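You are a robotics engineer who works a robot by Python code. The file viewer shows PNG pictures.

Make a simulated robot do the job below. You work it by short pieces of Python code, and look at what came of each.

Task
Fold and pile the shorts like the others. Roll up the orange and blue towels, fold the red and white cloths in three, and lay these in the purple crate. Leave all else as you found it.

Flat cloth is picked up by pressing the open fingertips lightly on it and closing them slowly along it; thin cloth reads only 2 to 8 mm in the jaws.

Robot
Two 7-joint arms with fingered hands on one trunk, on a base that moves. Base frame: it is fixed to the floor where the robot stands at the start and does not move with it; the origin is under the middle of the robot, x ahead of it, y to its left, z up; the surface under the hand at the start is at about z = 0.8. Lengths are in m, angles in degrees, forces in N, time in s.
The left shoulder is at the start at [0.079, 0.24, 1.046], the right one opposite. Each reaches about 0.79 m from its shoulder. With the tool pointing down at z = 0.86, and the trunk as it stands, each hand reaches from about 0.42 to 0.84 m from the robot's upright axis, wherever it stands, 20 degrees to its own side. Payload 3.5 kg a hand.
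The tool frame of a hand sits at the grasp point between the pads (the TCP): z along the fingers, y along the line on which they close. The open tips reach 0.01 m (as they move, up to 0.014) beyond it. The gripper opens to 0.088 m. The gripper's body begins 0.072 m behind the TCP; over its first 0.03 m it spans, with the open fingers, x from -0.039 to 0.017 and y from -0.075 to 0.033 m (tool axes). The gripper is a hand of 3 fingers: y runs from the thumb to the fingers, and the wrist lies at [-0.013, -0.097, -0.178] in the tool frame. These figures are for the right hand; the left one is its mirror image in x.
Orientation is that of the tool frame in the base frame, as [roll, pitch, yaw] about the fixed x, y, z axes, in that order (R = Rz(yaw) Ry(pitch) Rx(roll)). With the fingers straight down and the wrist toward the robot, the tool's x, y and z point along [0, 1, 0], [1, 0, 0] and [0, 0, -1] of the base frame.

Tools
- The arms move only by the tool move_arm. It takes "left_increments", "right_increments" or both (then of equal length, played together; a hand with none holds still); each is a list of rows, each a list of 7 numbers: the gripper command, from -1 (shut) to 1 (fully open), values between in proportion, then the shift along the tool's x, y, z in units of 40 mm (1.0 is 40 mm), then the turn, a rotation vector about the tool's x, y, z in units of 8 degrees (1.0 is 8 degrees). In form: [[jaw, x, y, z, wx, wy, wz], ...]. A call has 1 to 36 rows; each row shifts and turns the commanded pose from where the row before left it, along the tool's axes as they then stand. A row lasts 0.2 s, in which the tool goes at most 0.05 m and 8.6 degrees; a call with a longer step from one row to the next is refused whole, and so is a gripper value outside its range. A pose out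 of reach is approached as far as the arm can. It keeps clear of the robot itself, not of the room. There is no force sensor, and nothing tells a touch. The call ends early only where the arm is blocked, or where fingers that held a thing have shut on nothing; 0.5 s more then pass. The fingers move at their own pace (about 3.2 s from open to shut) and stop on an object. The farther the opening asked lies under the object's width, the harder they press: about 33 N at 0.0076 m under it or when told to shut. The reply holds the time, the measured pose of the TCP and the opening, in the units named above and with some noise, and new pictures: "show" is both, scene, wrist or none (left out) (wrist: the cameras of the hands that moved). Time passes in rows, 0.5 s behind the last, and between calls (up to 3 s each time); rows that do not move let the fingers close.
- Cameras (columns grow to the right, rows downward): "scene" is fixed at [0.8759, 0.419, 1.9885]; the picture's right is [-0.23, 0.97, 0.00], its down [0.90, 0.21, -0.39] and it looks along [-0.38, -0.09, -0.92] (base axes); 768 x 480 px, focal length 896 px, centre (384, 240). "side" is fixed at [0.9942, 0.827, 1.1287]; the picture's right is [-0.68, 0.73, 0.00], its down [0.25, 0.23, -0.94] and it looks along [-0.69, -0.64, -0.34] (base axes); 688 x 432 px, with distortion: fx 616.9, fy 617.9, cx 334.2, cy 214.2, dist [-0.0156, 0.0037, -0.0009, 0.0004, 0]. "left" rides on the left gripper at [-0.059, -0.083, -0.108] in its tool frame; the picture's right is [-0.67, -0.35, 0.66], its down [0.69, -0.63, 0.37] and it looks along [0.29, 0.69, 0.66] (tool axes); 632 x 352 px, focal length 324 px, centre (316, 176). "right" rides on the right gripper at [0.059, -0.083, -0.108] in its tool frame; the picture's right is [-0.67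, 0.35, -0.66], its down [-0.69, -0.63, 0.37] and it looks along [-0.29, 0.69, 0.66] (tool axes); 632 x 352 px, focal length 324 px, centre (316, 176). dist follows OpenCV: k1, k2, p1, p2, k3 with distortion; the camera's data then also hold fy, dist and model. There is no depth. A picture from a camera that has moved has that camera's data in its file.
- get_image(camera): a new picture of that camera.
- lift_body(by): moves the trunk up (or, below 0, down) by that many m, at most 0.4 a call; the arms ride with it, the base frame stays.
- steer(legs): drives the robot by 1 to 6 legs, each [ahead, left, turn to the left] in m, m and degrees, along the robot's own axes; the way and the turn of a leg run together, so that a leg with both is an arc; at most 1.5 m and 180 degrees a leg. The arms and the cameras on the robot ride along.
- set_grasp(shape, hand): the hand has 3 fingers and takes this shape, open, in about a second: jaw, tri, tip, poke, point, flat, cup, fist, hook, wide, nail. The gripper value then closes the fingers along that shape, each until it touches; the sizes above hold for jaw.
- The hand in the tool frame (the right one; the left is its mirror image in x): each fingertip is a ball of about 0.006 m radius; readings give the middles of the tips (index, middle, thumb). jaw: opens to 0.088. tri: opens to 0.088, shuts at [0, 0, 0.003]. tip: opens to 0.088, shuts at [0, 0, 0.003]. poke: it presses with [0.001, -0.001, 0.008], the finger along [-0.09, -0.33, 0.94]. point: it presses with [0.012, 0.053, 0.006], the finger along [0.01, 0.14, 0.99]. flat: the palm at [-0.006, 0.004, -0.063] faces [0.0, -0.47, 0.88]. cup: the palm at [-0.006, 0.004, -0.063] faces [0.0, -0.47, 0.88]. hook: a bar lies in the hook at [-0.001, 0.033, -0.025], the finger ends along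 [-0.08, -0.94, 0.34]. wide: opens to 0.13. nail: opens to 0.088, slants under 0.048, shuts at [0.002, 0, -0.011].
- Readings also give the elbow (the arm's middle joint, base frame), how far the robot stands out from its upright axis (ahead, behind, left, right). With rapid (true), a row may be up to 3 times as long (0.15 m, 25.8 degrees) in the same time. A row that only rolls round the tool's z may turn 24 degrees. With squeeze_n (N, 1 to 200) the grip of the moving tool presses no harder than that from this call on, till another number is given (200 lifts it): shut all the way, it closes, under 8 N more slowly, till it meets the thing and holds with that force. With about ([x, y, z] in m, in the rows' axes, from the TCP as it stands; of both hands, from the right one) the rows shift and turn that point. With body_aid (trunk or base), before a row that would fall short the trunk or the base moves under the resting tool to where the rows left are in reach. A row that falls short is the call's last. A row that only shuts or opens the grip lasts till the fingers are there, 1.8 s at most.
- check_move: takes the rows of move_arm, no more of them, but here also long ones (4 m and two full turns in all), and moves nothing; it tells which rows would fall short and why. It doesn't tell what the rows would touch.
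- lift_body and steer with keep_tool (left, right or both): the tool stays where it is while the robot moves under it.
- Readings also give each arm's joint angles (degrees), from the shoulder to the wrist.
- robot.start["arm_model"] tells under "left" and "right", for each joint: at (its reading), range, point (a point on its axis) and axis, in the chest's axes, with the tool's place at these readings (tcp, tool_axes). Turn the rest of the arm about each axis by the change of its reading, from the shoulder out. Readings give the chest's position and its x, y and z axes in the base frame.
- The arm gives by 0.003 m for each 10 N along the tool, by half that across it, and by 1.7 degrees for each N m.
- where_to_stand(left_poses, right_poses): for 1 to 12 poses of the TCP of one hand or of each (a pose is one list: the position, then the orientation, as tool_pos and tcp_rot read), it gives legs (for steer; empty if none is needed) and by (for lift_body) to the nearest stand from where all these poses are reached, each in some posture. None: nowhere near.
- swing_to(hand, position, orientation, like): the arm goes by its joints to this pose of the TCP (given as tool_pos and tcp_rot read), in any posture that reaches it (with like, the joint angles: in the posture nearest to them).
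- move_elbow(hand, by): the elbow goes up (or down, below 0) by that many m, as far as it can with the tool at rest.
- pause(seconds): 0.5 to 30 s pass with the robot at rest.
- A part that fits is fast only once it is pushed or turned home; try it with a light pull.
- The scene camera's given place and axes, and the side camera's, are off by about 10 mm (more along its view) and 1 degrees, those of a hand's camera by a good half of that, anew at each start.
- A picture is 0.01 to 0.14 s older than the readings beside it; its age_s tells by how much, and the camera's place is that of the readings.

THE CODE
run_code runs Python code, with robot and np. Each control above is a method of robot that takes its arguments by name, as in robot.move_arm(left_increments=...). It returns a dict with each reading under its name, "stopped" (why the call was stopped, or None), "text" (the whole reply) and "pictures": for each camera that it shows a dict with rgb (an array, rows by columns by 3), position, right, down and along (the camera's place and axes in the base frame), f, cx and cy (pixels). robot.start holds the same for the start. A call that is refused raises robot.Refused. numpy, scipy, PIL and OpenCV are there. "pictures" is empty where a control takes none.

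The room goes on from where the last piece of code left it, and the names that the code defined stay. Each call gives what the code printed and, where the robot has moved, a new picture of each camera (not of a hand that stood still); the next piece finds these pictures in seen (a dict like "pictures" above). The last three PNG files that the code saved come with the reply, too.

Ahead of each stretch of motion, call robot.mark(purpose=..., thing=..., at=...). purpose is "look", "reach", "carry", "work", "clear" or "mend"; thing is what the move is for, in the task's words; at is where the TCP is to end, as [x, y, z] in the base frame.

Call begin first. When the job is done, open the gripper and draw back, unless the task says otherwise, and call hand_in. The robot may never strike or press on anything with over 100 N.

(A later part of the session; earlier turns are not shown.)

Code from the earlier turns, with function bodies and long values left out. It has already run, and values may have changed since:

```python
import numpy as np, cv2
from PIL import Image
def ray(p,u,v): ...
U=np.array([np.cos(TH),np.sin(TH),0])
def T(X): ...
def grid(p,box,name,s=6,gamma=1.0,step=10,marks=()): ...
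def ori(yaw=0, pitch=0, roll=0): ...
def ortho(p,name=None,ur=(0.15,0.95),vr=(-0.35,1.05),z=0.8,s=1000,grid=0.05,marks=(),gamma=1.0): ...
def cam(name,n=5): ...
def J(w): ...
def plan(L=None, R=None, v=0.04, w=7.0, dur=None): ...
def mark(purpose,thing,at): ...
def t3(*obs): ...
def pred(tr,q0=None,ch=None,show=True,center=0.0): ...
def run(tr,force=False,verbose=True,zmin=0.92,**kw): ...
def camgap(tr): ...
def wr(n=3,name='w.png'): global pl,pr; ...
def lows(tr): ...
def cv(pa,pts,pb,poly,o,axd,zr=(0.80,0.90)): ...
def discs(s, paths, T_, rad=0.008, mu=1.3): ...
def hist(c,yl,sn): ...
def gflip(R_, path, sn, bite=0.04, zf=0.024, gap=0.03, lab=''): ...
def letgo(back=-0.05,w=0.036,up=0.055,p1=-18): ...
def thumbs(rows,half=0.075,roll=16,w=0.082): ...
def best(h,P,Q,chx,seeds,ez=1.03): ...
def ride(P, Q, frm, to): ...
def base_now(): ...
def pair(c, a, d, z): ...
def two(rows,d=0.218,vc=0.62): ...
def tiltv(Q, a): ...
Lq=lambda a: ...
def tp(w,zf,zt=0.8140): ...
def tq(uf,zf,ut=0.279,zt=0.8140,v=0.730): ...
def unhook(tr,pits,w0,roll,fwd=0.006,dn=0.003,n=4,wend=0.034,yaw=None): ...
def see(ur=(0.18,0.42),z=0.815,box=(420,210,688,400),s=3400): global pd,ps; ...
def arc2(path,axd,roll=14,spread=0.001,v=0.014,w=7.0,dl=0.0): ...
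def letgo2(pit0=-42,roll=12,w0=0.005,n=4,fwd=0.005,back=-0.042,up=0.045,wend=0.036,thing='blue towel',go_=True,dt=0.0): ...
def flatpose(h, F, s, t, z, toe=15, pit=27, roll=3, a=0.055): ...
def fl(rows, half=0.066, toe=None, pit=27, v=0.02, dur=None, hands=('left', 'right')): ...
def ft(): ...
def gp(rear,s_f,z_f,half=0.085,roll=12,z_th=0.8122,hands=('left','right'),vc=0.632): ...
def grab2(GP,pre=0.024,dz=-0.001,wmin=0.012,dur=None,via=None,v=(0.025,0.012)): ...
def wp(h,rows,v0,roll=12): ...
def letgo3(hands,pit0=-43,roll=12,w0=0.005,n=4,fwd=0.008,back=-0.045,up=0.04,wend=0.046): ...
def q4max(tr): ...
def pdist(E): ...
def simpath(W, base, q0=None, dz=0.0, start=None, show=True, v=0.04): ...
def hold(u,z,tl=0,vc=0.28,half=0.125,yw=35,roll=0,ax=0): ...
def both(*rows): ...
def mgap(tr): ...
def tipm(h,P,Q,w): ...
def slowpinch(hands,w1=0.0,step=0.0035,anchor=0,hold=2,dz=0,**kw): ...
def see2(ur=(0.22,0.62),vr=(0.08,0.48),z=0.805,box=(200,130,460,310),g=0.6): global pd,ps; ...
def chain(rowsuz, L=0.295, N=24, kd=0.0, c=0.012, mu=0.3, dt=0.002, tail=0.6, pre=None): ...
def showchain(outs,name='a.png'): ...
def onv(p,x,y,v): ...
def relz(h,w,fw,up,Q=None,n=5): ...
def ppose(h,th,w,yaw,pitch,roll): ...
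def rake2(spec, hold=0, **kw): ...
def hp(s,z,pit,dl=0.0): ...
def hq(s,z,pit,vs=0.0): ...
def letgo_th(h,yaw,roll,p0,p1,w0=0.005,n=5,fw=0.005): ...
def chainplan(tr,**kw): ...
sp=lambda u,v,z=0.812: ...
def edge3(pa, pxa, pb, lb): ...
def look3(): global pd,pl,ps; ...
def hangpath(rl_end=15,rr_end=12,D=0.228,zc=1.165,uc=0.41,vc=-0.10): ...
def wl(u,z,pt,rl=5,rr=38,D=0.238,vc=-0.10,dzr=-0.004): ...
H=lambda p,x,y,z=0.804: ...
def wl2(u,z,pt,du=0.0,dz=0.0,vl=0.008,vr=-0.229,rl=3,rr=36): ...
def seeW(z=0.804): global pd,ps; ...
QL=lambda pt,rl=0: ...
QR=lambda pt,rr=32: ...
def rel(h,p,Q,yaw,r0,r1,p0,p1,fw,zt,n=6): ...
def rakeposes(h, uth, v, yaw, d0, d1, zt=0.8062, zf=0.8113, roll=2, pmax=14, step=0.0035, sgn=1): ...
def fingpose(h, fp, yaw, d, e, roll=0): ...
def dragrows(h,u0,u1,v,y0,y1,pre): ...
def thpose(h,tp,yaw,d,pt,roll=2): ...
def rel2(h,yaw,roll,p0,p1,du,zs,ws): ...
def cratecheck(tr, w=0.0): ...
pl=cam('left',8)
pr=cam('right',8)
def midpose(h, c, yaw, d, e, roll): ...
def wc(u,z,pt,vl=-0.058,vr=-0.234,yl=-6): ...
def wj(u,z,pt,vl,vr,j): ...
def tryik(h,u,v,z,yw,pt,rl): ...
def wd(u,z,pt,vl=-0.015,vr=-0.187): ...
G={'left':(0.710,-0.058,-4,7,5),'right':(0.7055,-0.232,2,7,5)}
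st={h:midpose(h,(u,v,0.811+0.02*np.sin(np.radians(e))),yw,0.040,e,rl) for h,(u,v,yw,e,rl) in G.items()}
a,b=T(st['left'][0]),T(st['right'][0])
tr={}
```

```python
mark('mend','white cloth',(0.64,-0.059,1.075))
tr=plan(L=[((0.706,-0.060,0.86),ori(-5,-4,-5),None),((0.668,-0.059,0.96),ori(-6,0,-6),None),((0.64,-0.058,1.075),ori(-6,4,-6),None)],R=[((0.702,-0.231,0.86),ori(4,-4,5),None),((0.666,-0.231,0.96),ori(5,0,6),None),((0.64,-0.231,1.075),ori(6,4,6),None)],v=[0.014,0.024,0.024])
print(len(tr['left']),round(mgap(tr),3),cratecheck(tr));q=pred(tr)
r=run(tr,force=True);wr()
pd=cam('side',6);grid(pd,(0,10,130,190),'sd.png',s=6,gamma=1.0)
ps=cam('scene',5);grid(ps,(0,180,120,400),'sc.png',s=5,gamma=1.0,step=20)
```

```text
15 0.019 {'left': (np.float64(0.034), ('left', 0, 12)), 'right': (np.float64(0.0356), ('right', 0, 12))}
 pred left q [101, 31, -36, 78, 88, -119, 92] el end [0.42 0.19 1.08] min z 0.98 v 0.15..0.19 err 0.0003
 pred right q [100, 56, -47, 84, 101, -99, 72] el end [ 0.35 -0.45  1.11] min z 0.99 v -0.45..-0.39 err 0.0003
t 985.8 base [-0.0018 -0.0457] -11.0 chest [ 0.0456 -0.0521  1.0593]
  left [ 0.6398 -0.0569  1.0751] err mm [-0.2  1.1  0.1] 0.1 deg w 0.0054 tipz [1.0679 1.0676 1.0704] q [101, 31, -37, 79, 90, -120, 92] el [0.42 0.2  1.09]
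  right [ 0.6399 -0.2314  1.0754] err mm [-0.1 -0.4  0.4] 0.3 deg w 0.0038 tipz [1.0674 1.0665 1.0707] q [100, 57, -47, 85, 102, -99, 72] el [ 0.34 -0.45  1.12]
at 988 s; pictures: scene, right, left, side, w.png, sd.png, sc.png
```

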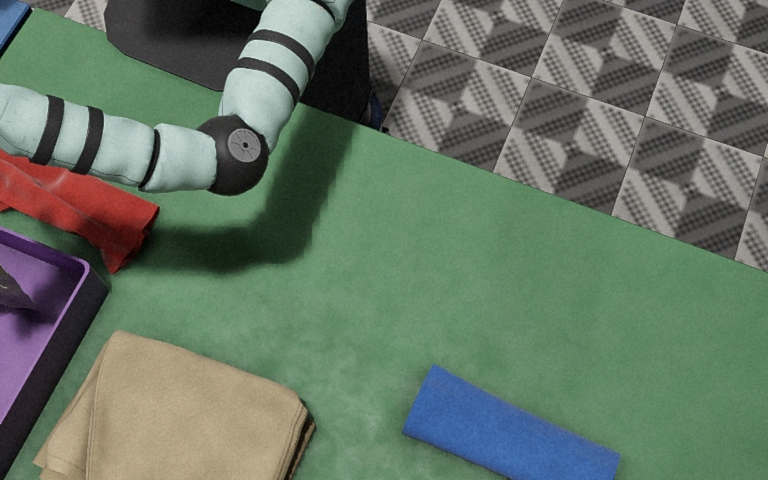

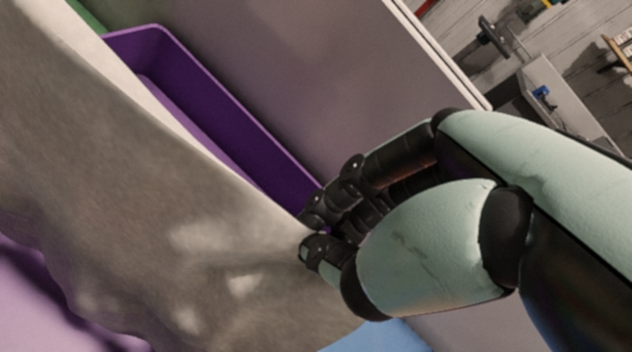

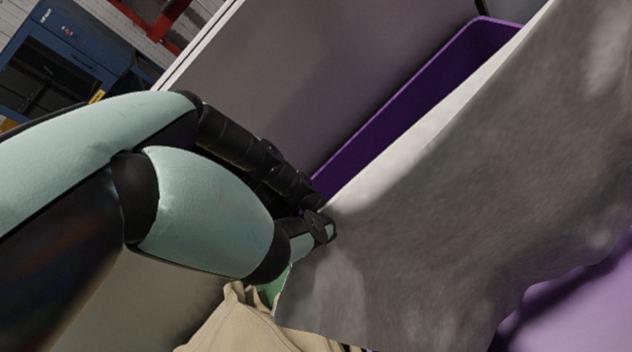

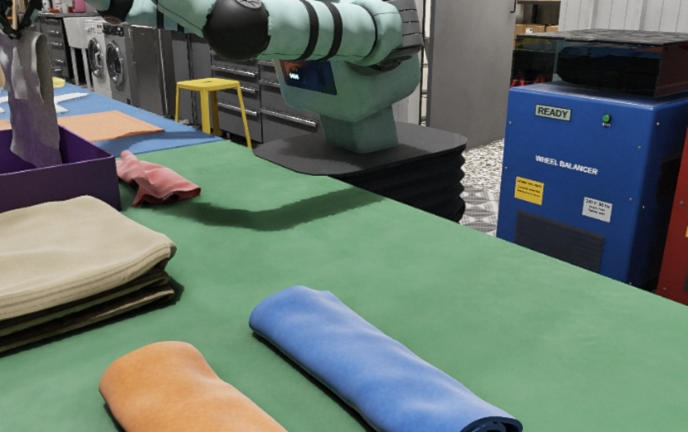

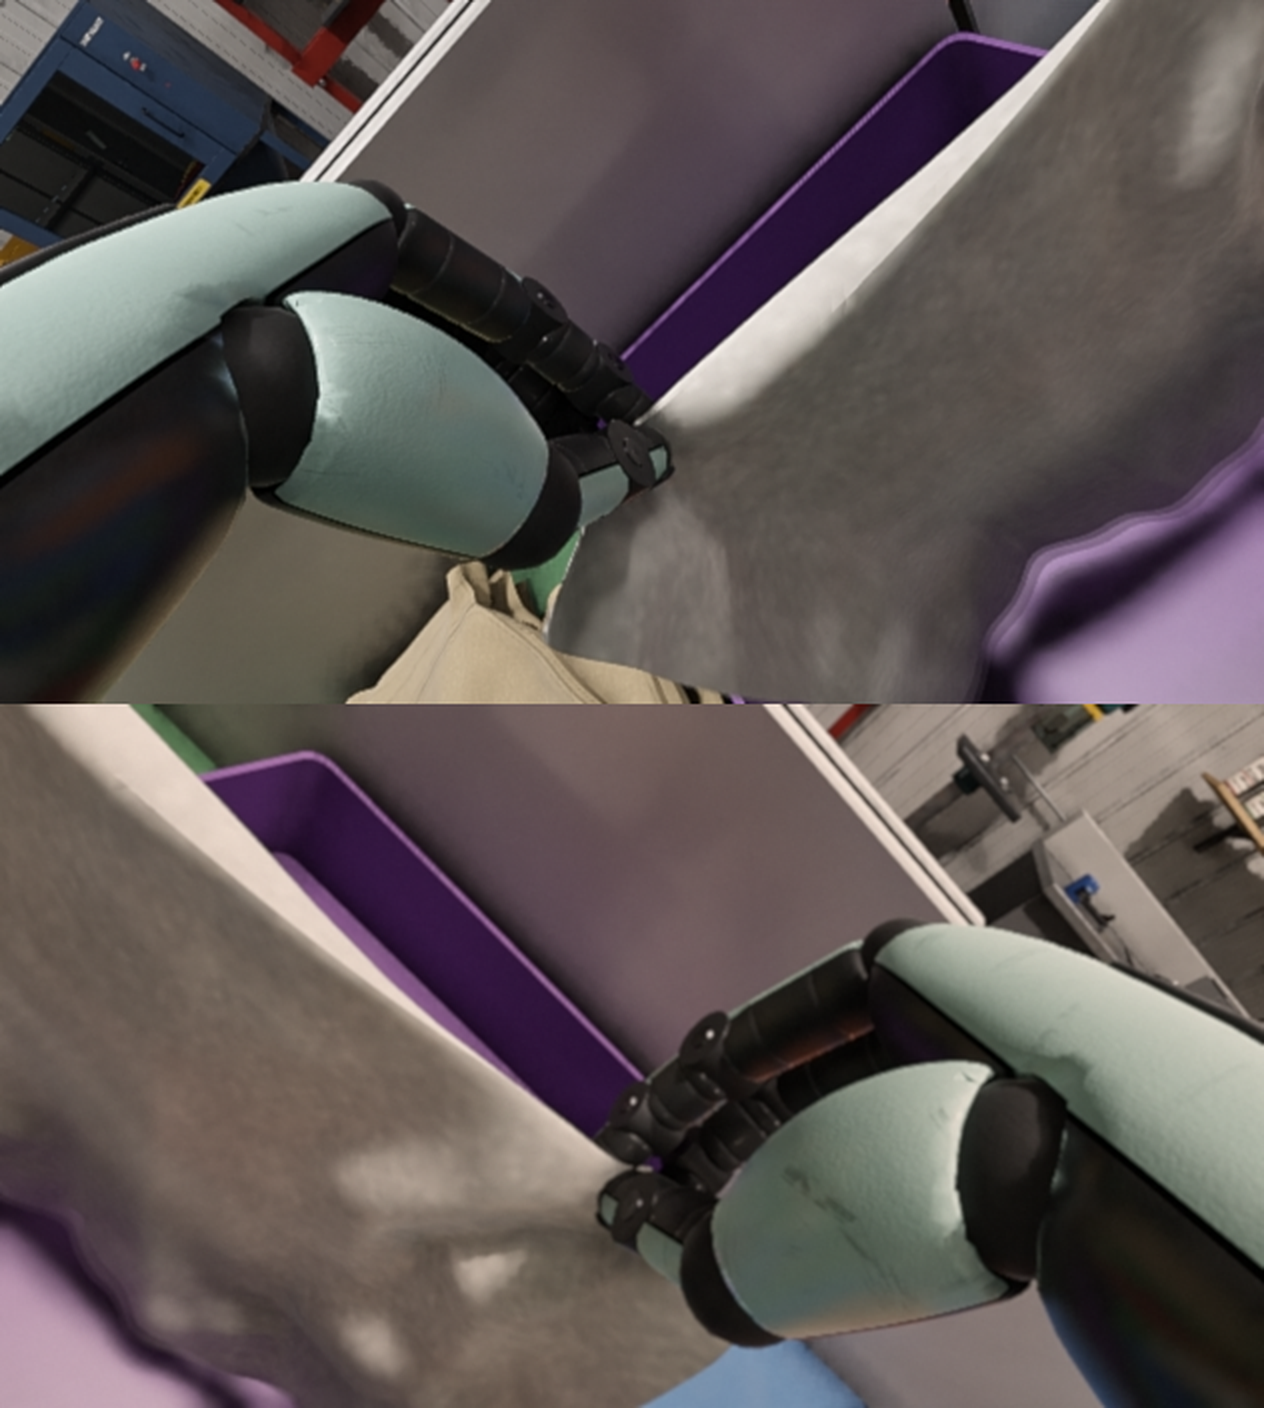

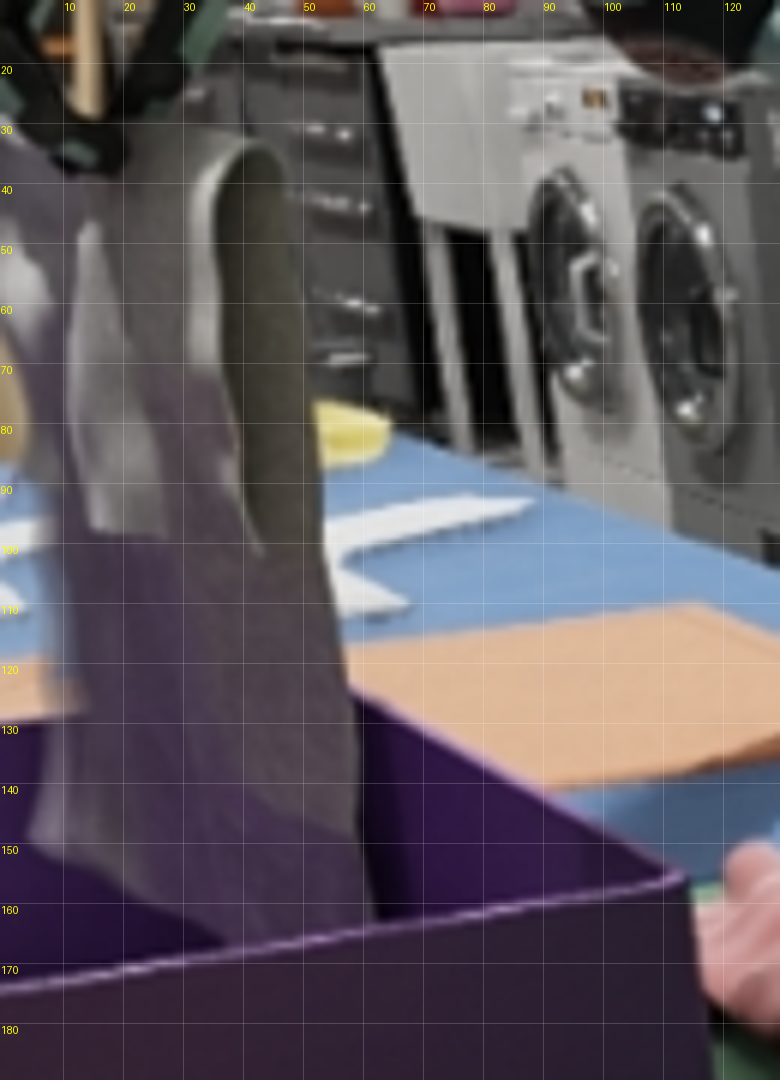

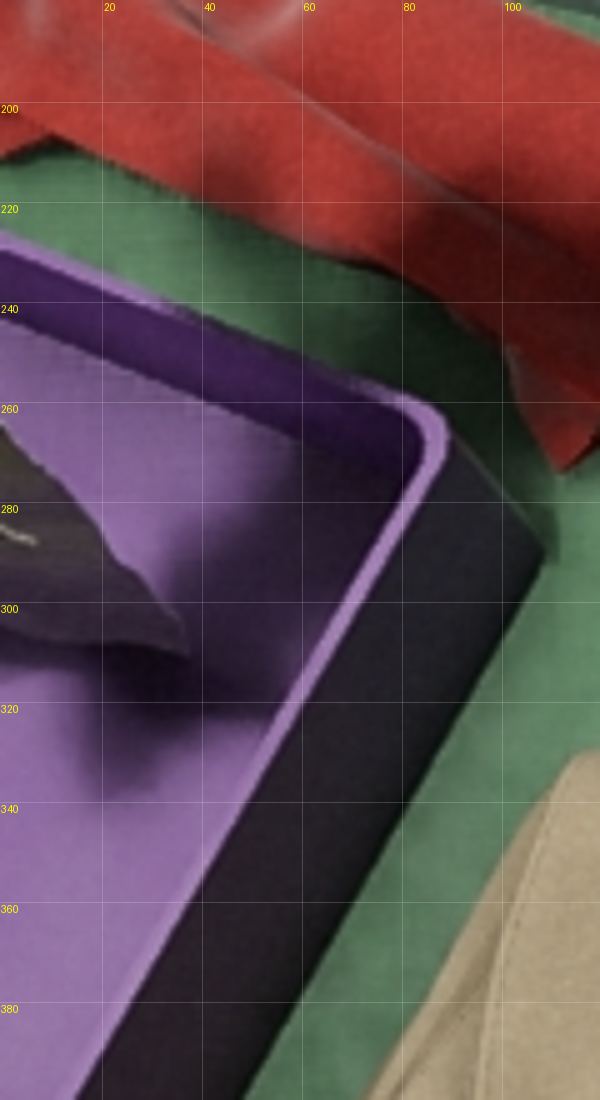

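```python
wr(1);pd=cam('side',4);ps=cam('scene',4)
print('I left corner',t3((pd,43.5,102),(ps,7,288)))
print('crest',onv(pd,41,33,-0.015))
for v in (-0.07,-0.10,-0.13): print('I edge',v,np.round(onv(pd,16,98,v),3))
for v in (-0.27,): print('F right',np.round(onv(pd,4,149,v),3))
for z in (0.83,0.84,0.85): print('F left',z,H(ps,37,311,z))
print('F edge',edge3(pl,[(530,290),(570,265),(625,225)],pr,[(0,232),(35,255),(70,305)]))
def onu(p,x,y,u0): 
    d=ray(p,x,y);return np.round(T(p['position']+d*((u0-T(p['position'])[0])/(d@U))),3)
grid(pd,(0,60,80,180),'sd.png',s=9,gamma=0.8)
grid(pl,(440,170,632,352),'a.png',s=4,gamma=0.8,step=20);grid(pr,(0,190,192,352),'b.png',s=4,gamma=0.8,step=20)
```

```text
[ 0.6344 -0.0109  0.98  ] [[-0.5, 0.1], [0.4, -0.4]]
I left corner [ 0.6344 -0.0109  0.98  ]
crest [ 0.6207 -0.015   1.0768]
I edge -0.07 [ 0.658 -0.07   0.981]
I edge -0.1 [ 0.652 -0.1    0.977]
I edge -0.13 [ 0.646 -0.13   0.973]
F right [ 0.653 -0.27   0.864]
F left 0.83 [ 0.6239 -0.0381  0.83  ]
F left 0.84 [ 0.6255 -0.0331  0.84  ]
F left 0.85 [ 0.627  -0.0281  0.85  ]
F edge [[ 0.5988 -0.1047  0.9752]
 [ 0.5129 -0.0699  1.3073]
 [ 0.5336 -0.0759  1.2266]]
at 989 s; pictures: sd.png, a.png, b.png
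```

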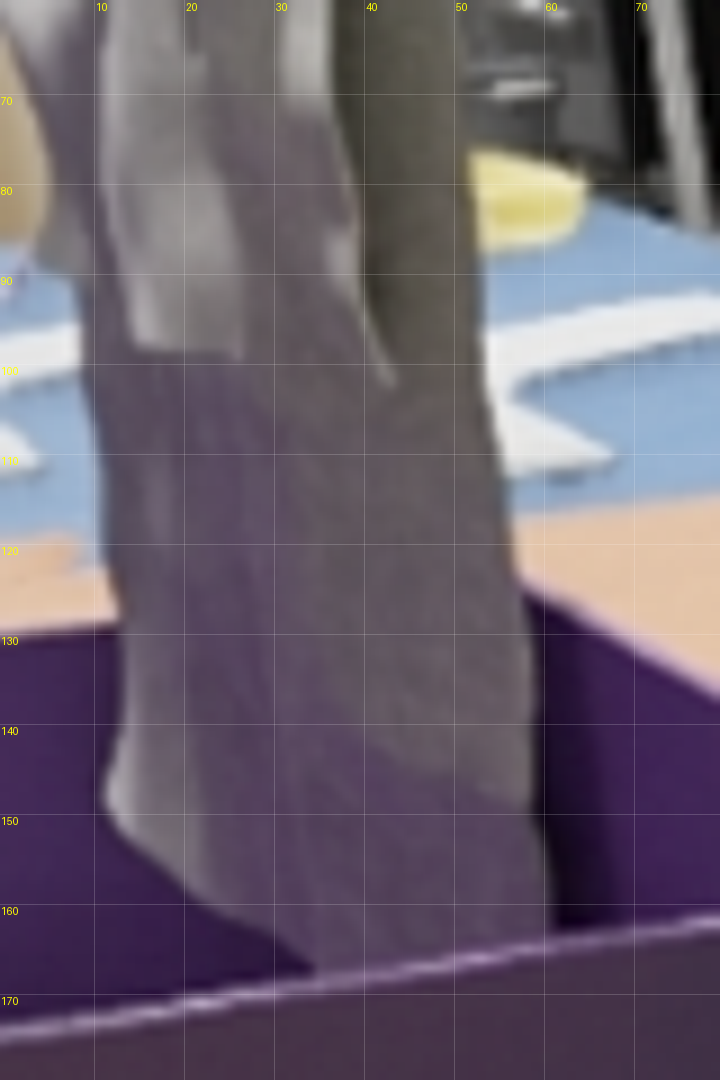

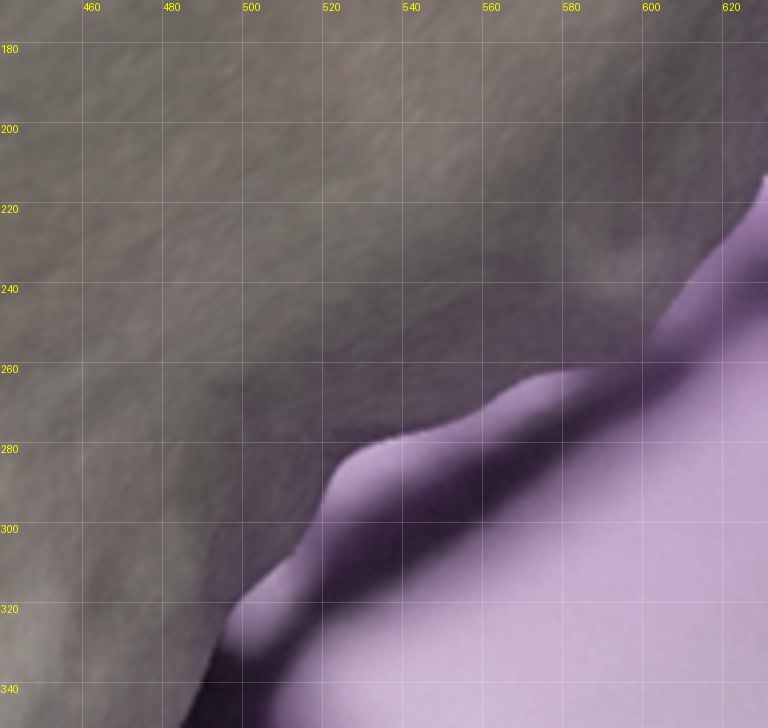

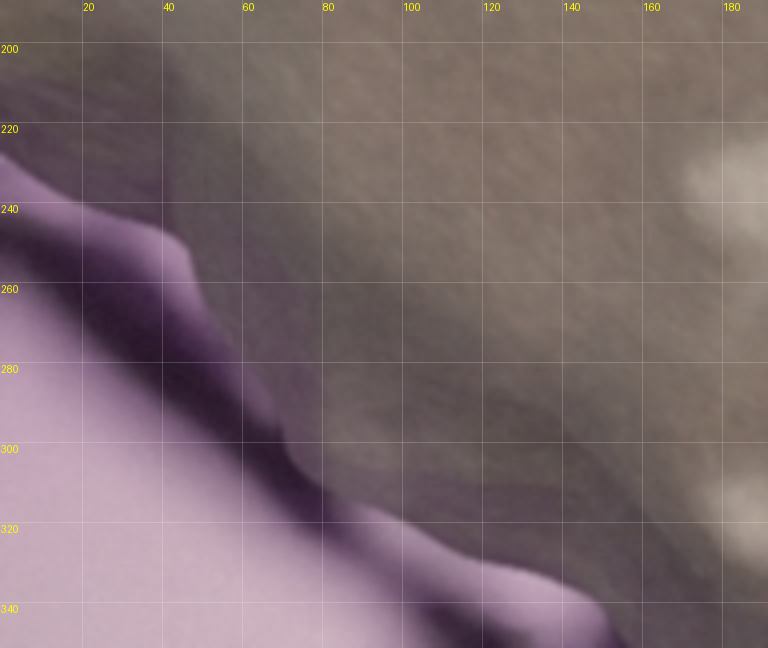

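```python
print(t3((pl,525,283),(pr,44,248)))
def wd(u,z,pt,vl=-0.058,vr=-0.231): return wc(u,z,pt,vl,vr)
rows=[wd(0.715,1.06,8),wd(0.745,1.034,10),wd(0.735,1.015,9),wd(0.710,1.006,7),wd(0.684,0.997,5),wd(0.650,0.969,2),wd(0.620,0.939,-2)]
tr=plan(**both(*rows),v=[0.022,0.016,0.011,0.011,0.011,0.012,0.011])
print({h:len(x) for h,x in tr.items()},mgap(tr),camgap(tr).min(),q4max(tr),cratecheck(tr));q=pred(tr)
mark('mend','white cloth',(0.62,-0.058,0.939))
r=run(tr,force=True);wr()
ps=cam('scene',5);grid(ps,(0,220,120,420),'sc.png',s=5,gamma=1.0,step=20)
pd=cam('side',5);grid(pd,(0,80,130,190),'sd.png',s=7,gamma=0.9)
```

```text
[ 0.6401 -0.1143  0.8428] [[-0.1, -0.1], [-0.1, 0.1]]
[ 0.6401 -0.1143  0.8428]
{'left': 23, 'right': 23} 0.035350911546134484 0.09135091154613449 {'left': np.float64(87.5), 'right': np.float64(94.0)} {'left': (np.float64(0.0702), ('near', 22, 9)), 'right': (np.float64(0.0702), ('near', 22, 9))}
 pred left q [85, 30, -41, 87, 82, -114, 94] el end [0.41 0.21 1.  ] min z 1.00 v 0.15..0.21 err 0.0003
 pred right q [85, 57, -50, 94, 92, -91, 74] el end [ 0.34 -0.47  1.05] min z 1.05 v -0.47..-0.39 err 0.0003
t 993.5 base [-0.0018 -0.0457] -11.0 chest [ 0.0455 -0.0521  1.0593]
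  left [ 0.6203 -0.0572  0.9393] err mm [0.3 0.8 0.3] 0.4 deg w 0.0051 tipz [0.9308 0.9314 0.934 ] q [86, 30, -41, 88, 82, -114, 95] el [0.41 0.22 1.  ]
  right [ 0.6196 -0.2314  0.9399] err mm [-0.4 -0.4  0.9] 0.3 deg w 0.0016 tipz [0.9313 0.9305 0.9348] q [85, 57, -49, 95, 92, -91, 75] el [ 0.33 -0.47  1.05]
at 994 s; pictures: scene, right, left, side, w.png, sc.png, sd.png
```

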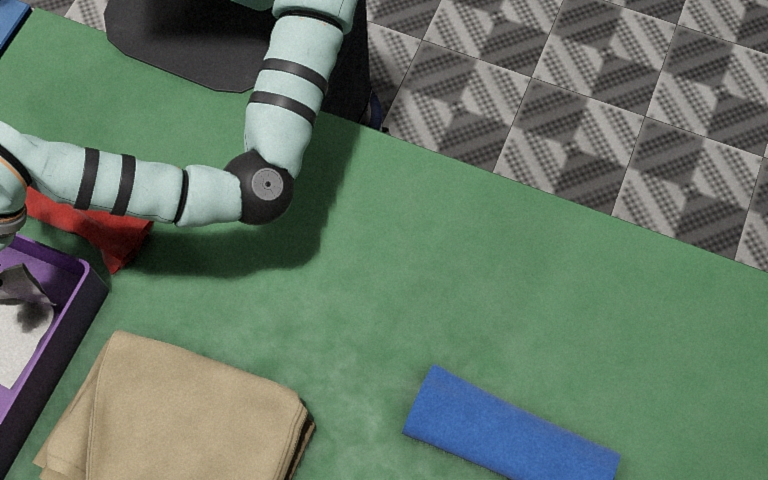

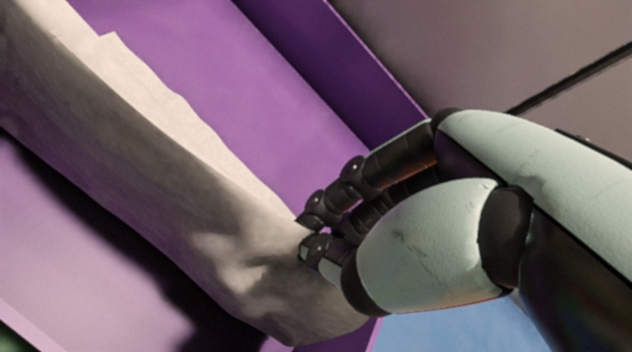

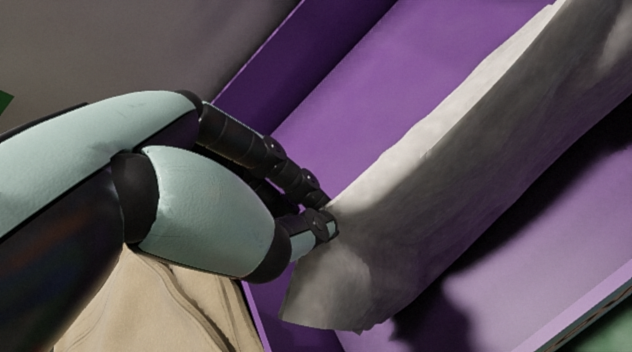

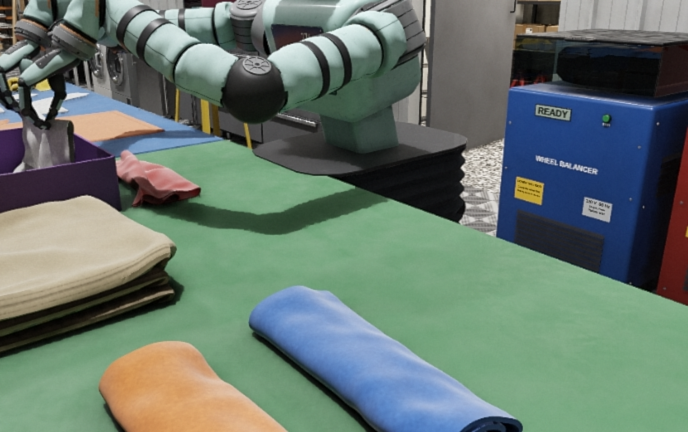

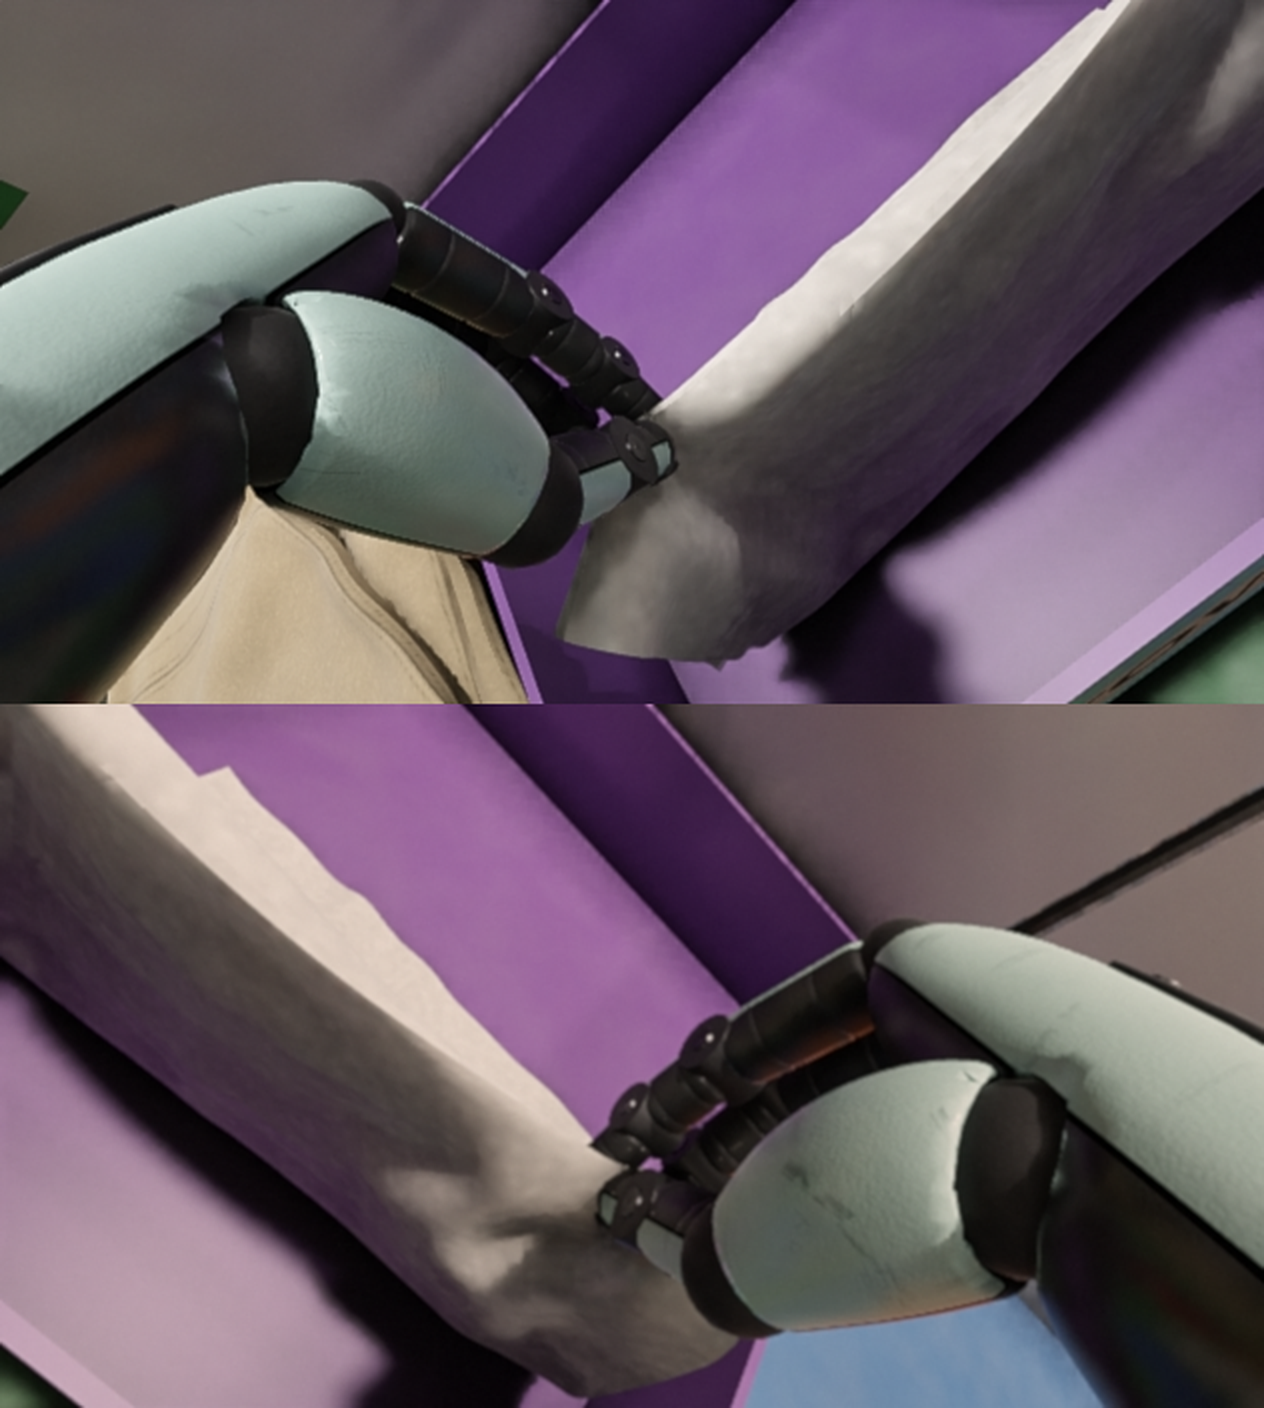

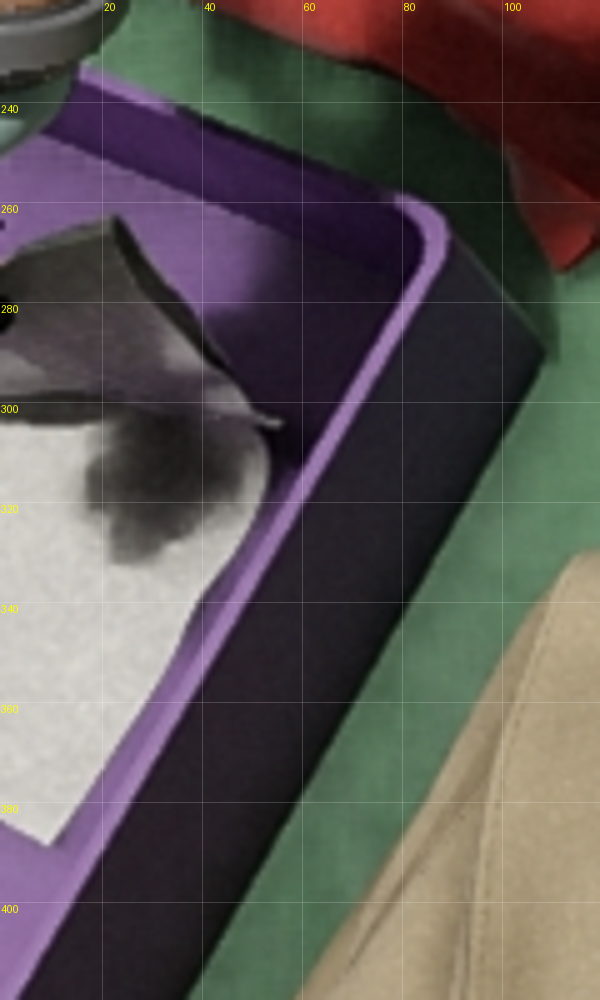

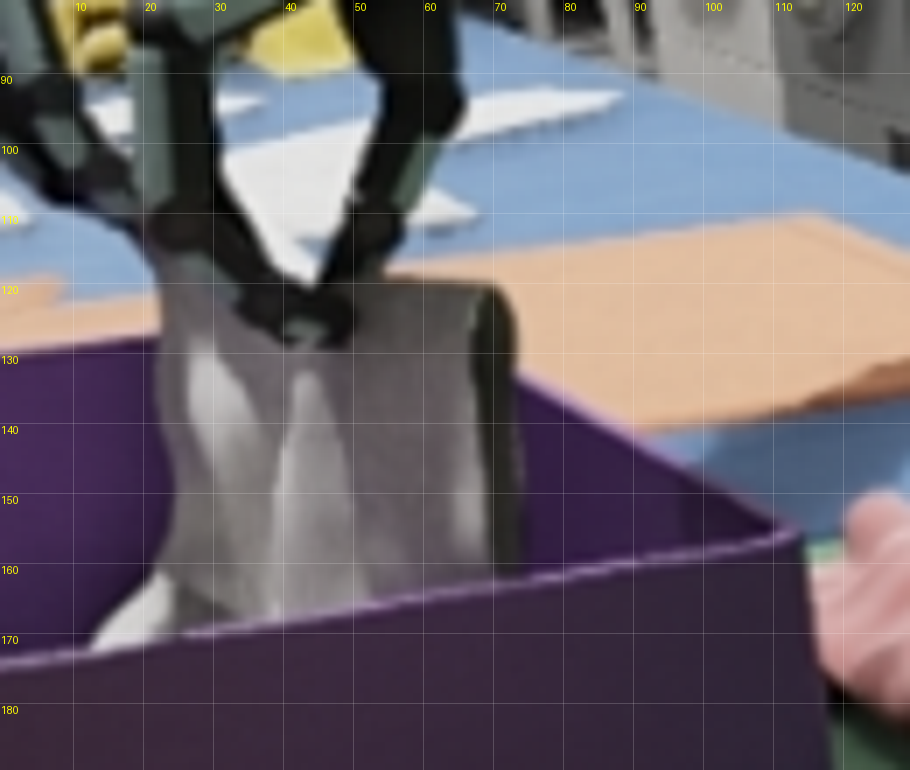

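```python
print('F left corner',t3((ps,9.5,388.5),(pr,115,32)))
print('F edge',[H(pr,x,y,0.807) for x,y in ((150,70),(185,98),(230,150),(290,215))],[H(pl,x,y,0.807) for x,y in ((480,60),(548,5))])
print('I left corner',t3((ps,56,304),(pl,361,334)))
print('hinge silhouette',[H(pl,x,y,0.82) for x,y in ((410,305),(500,218),(600,125))],[H(pr,x,y,0.82) for x,y in ((60,178),(150,245),(230,315))])
```

```text
[ 0.7295 -0.0279  0.8093] [[-0.5, 0.3], [-1.0, -0.0]]
F left corner [ 0.7295 -0.0279  0.8093]
F edge [array([ 0.7289, -0.0685,  0.807 ]), array([ 0.7337, -0.1041,  0.807 ]), array([ 0.7271, -0.1643,  0.807 ]), array([ 0.7214, -0.2449,  0.807 ])] [array([ 0.7277, -0.2228,  0.807 ]), array([ 0.7187, -0.2867,  0.807 ])]
[ 0.6081 -0.0124  0.8442] [[-0.1, 0.0], [0.0, 0.2]]
I left corner [ 0.6081 -0.0124  0.8442]
hinge silhouette [array([ 0.6097, -0.044 ,  0.82  ]), array([ 0.6134, -0.1263,  0.82  ]), array([ 0.6156, -0.2076,  0.82  ])] [array([ 0.6128, -0.113 ,  0.82  ]), array([ 0.6176, -0.1793,  0.82  ]), array([ 0.6174, -0.2504,  0.82  ])]
at 994 s; pictures: none, as the robot has not moved
```

```python
rows=[wd(0.617,0.918,-4),wd(0.622,0.903,-5),wd(0.646,0.895,-7),wd(0.683,0.873,-10),wd(0.708,0.843,-13),wd(0.715,0.823,-13)]
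tr=plan(**both(*rows),v=[0.010,0.009,0.011,0.014,0.013,0.009])
print({h:len(x) for h,x in tr.items()},mgap(tr),camgap(tr).min(),q4max(tr),cratecheck(tr));q=pred(tr)
mark('work','white cloth',(0.715,-0.058,0.823))
r=run(tr,force=True);wr()
ps=cam('scene',5);grid(ps,(0,220,120,420),'sc.png',s=5,gamma=1.0,step=20)
```

```text
{'left': 16, 'right': 16} 0.030099471576331995 0.08609947157633194 {'left': np.float64(87.4), 'right': np.float64(94.0)} {'left': (np.float64(0.0396), ('left', 15, 12)), 'right': (np.float64(0.0408), ('right', 15, 12))}
 pred left q [94, 12, -41, 27, 73, -82, 52] el end [0.41 0.11 1.02] min z 0.98 v 0.11..0.21 err 0.0002
 pred right q [89, 31, -52, 40, 90, -80, 41] el end [ 0.39 -0.35  1.01] min z 1.01 v -0.47..-0.35 err 0.0003
t 998.1 base [-0.0018 -0.0457] -11.0 chest [ 0.0461 -0.052   1.0593]
  left [ 0.7173 -0.0575  0.823 ] err mm [2.3 0.5 0. ] 0.2 deg w 0.0029 tipz [0.8115 0.8152 0.8168] q [94, 12, -41, 29, 72, -83, 54] el [0.4  0.11 1.02]
  right [ 0.7147 -0.2314  0.8241] err mm [-0.3 -0.4  1.1] 0.2 deg w 0.0013 tipz [0.8145 0.8136 0.8191] q [88, 32, -51, 43, 90, -81, 43] el [ 0.38 -0.35  1.01]
at 998 s; pictures: scene, right, left, side, w.png, sc.png
```

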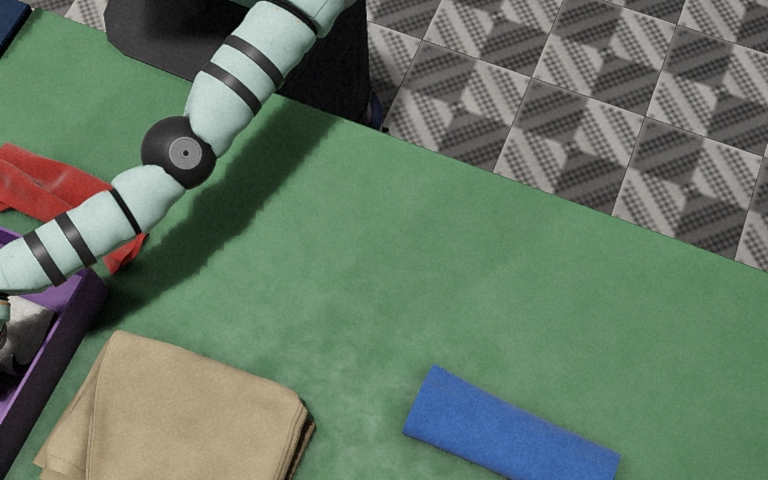

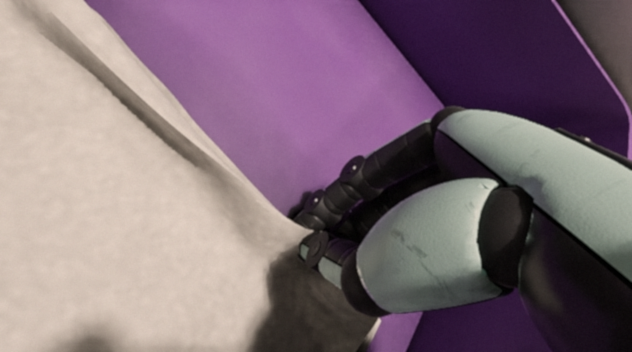

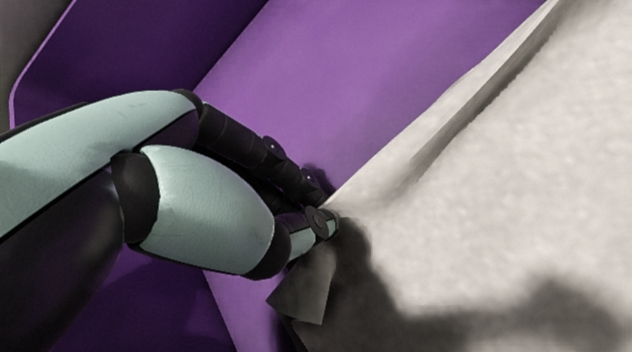

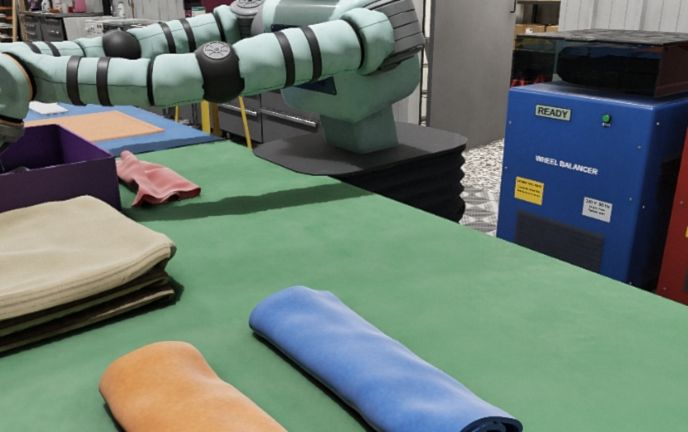

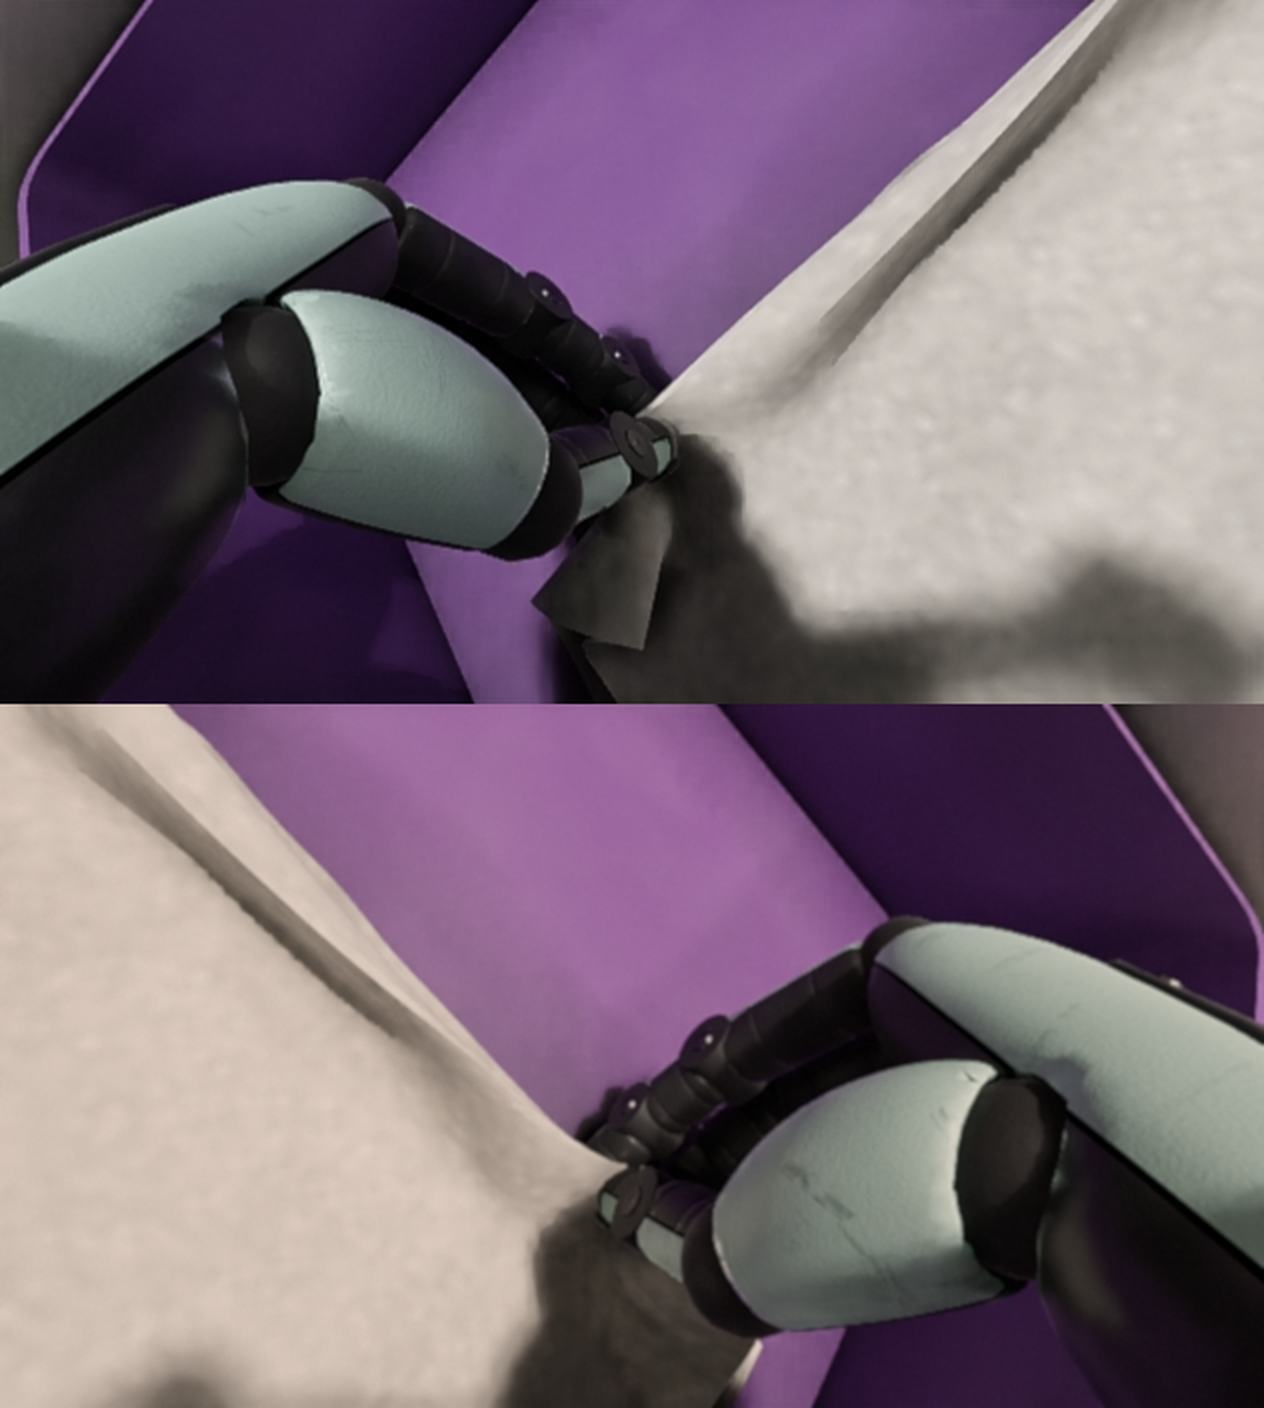

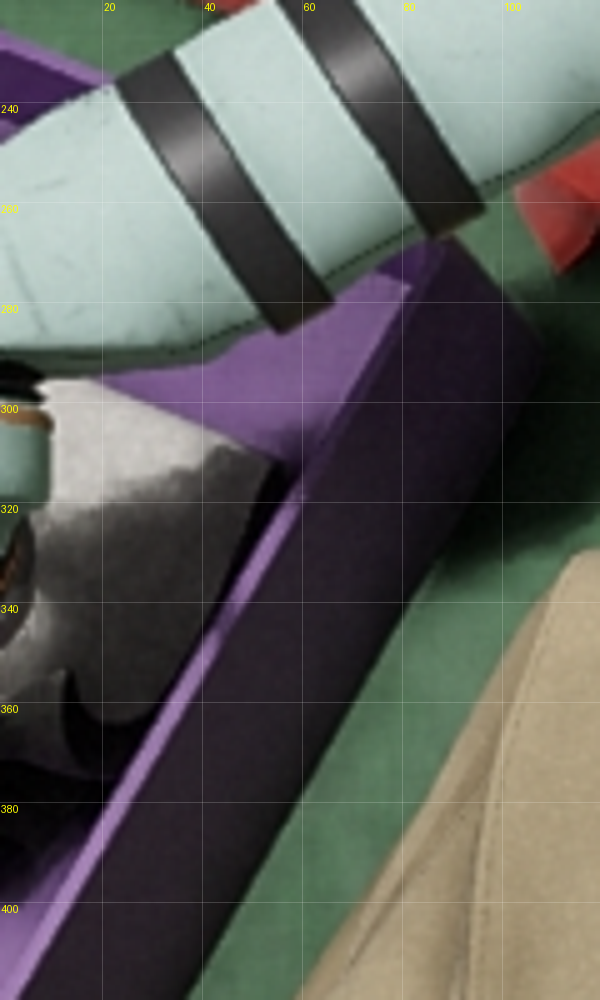

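```python
du=[0.0,0.002,0.005,0.009,0.012,0.014];zs=[0.822,0.821,0.820,0.820,0.822,0.828];ws=[0.004,0.007,0.012,0.017,0.022,0.028]
tr={'left':rel2('left',-6,-6,-13,0,du,zs,ws),'right':rel2('right',6,6,-13,0,du,zs,ws)}
j=J(0.034)
tr={h:[(p,Q,J(0.04)) for p,Q,_ in x] for h,x in tr.items()}
tr=chainplan(tr,**both(wj(0.742,0.872,0,-0.058,-0.232,j),wj(0.70,0.925,-6,-0.05,-0.24,j),wj(0.64,0.95,-13,-0.04,-0.245,j)),v=[0.018,0.025,0.025])
print({h:len(x) for h,x in tr.items()},mgap(tr),camgap(tr).min(),cratecheck(tr),lows(tr));q=pred(tr)
mark('clear','white cloth',(0.64,-0.04,0.95))
r=run(tr,force=True);wr()
ps=cam('scene',5)
grid(ps,(0,200,140,420),'sc.png',s=5,gamma=1.0)
b=ortho(pl,None,(0.56,0.78),(-0.33,0.04),z=0.816,s=2500,gamma=1.2,grid=0.02)
c=ortho(pr,None,(0.56,0.78),(-0.33,0.04),z=0.816,s=2500,gamma=1.2,grid=0.02)
Image.fromarray(np.concatenate([np.array(b),np.array(c)],0)).save('bc.png')
```

```text
{'left': 15, 'right': 15} 0.030983150510183476 0.08698315051018347 {'left': (np.float64(0.0302), ('left', 4, 12)), 'right': (np.float64(0.0316), ('right', 4, 12))} {'left': np.float64(0.8104), 'right': np.float64(0.8104)}
 pred left q [91, 28, -37, 71, 93, -119, 87] el end [0.42 0.19 1.02] min z 0.99 v 0.12..0.19 err 0.0003
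 pred right q [92, 51, -51, 76, 106, -101, 67] el end [ 0.36 -0.44  1.06] min z 1.00 v -0.44..-0.36 err 0.0003
t 1001.6 base [-0.0018 -0.0457] -11.0 chest [ 0.0459 -0.0521  1.0594]
  left [ 0.6408 -0.0388  0.9501] err mm [0.8 1.2 0.1] 0.3 deg w 0.0355 tipz [0.9362 0.9348 0.9475] q [92, 29, -39, 72, 94, -118, 88] el [0.41 0.2  1.03]
  right [ 0.6389 -0.2456  0.9507] err mm [-1.1 -0.6  0.7] 0.4 deg w 0.0326 tipz [0.9363 0.9343 0.9477] q [92, 52, -52, 77, 106, -100, 68] el [ 0.35 -0.44  1.07]
at 1002 s; pictures: scene, right, left, side, w.png, sc.png, bc.png
```

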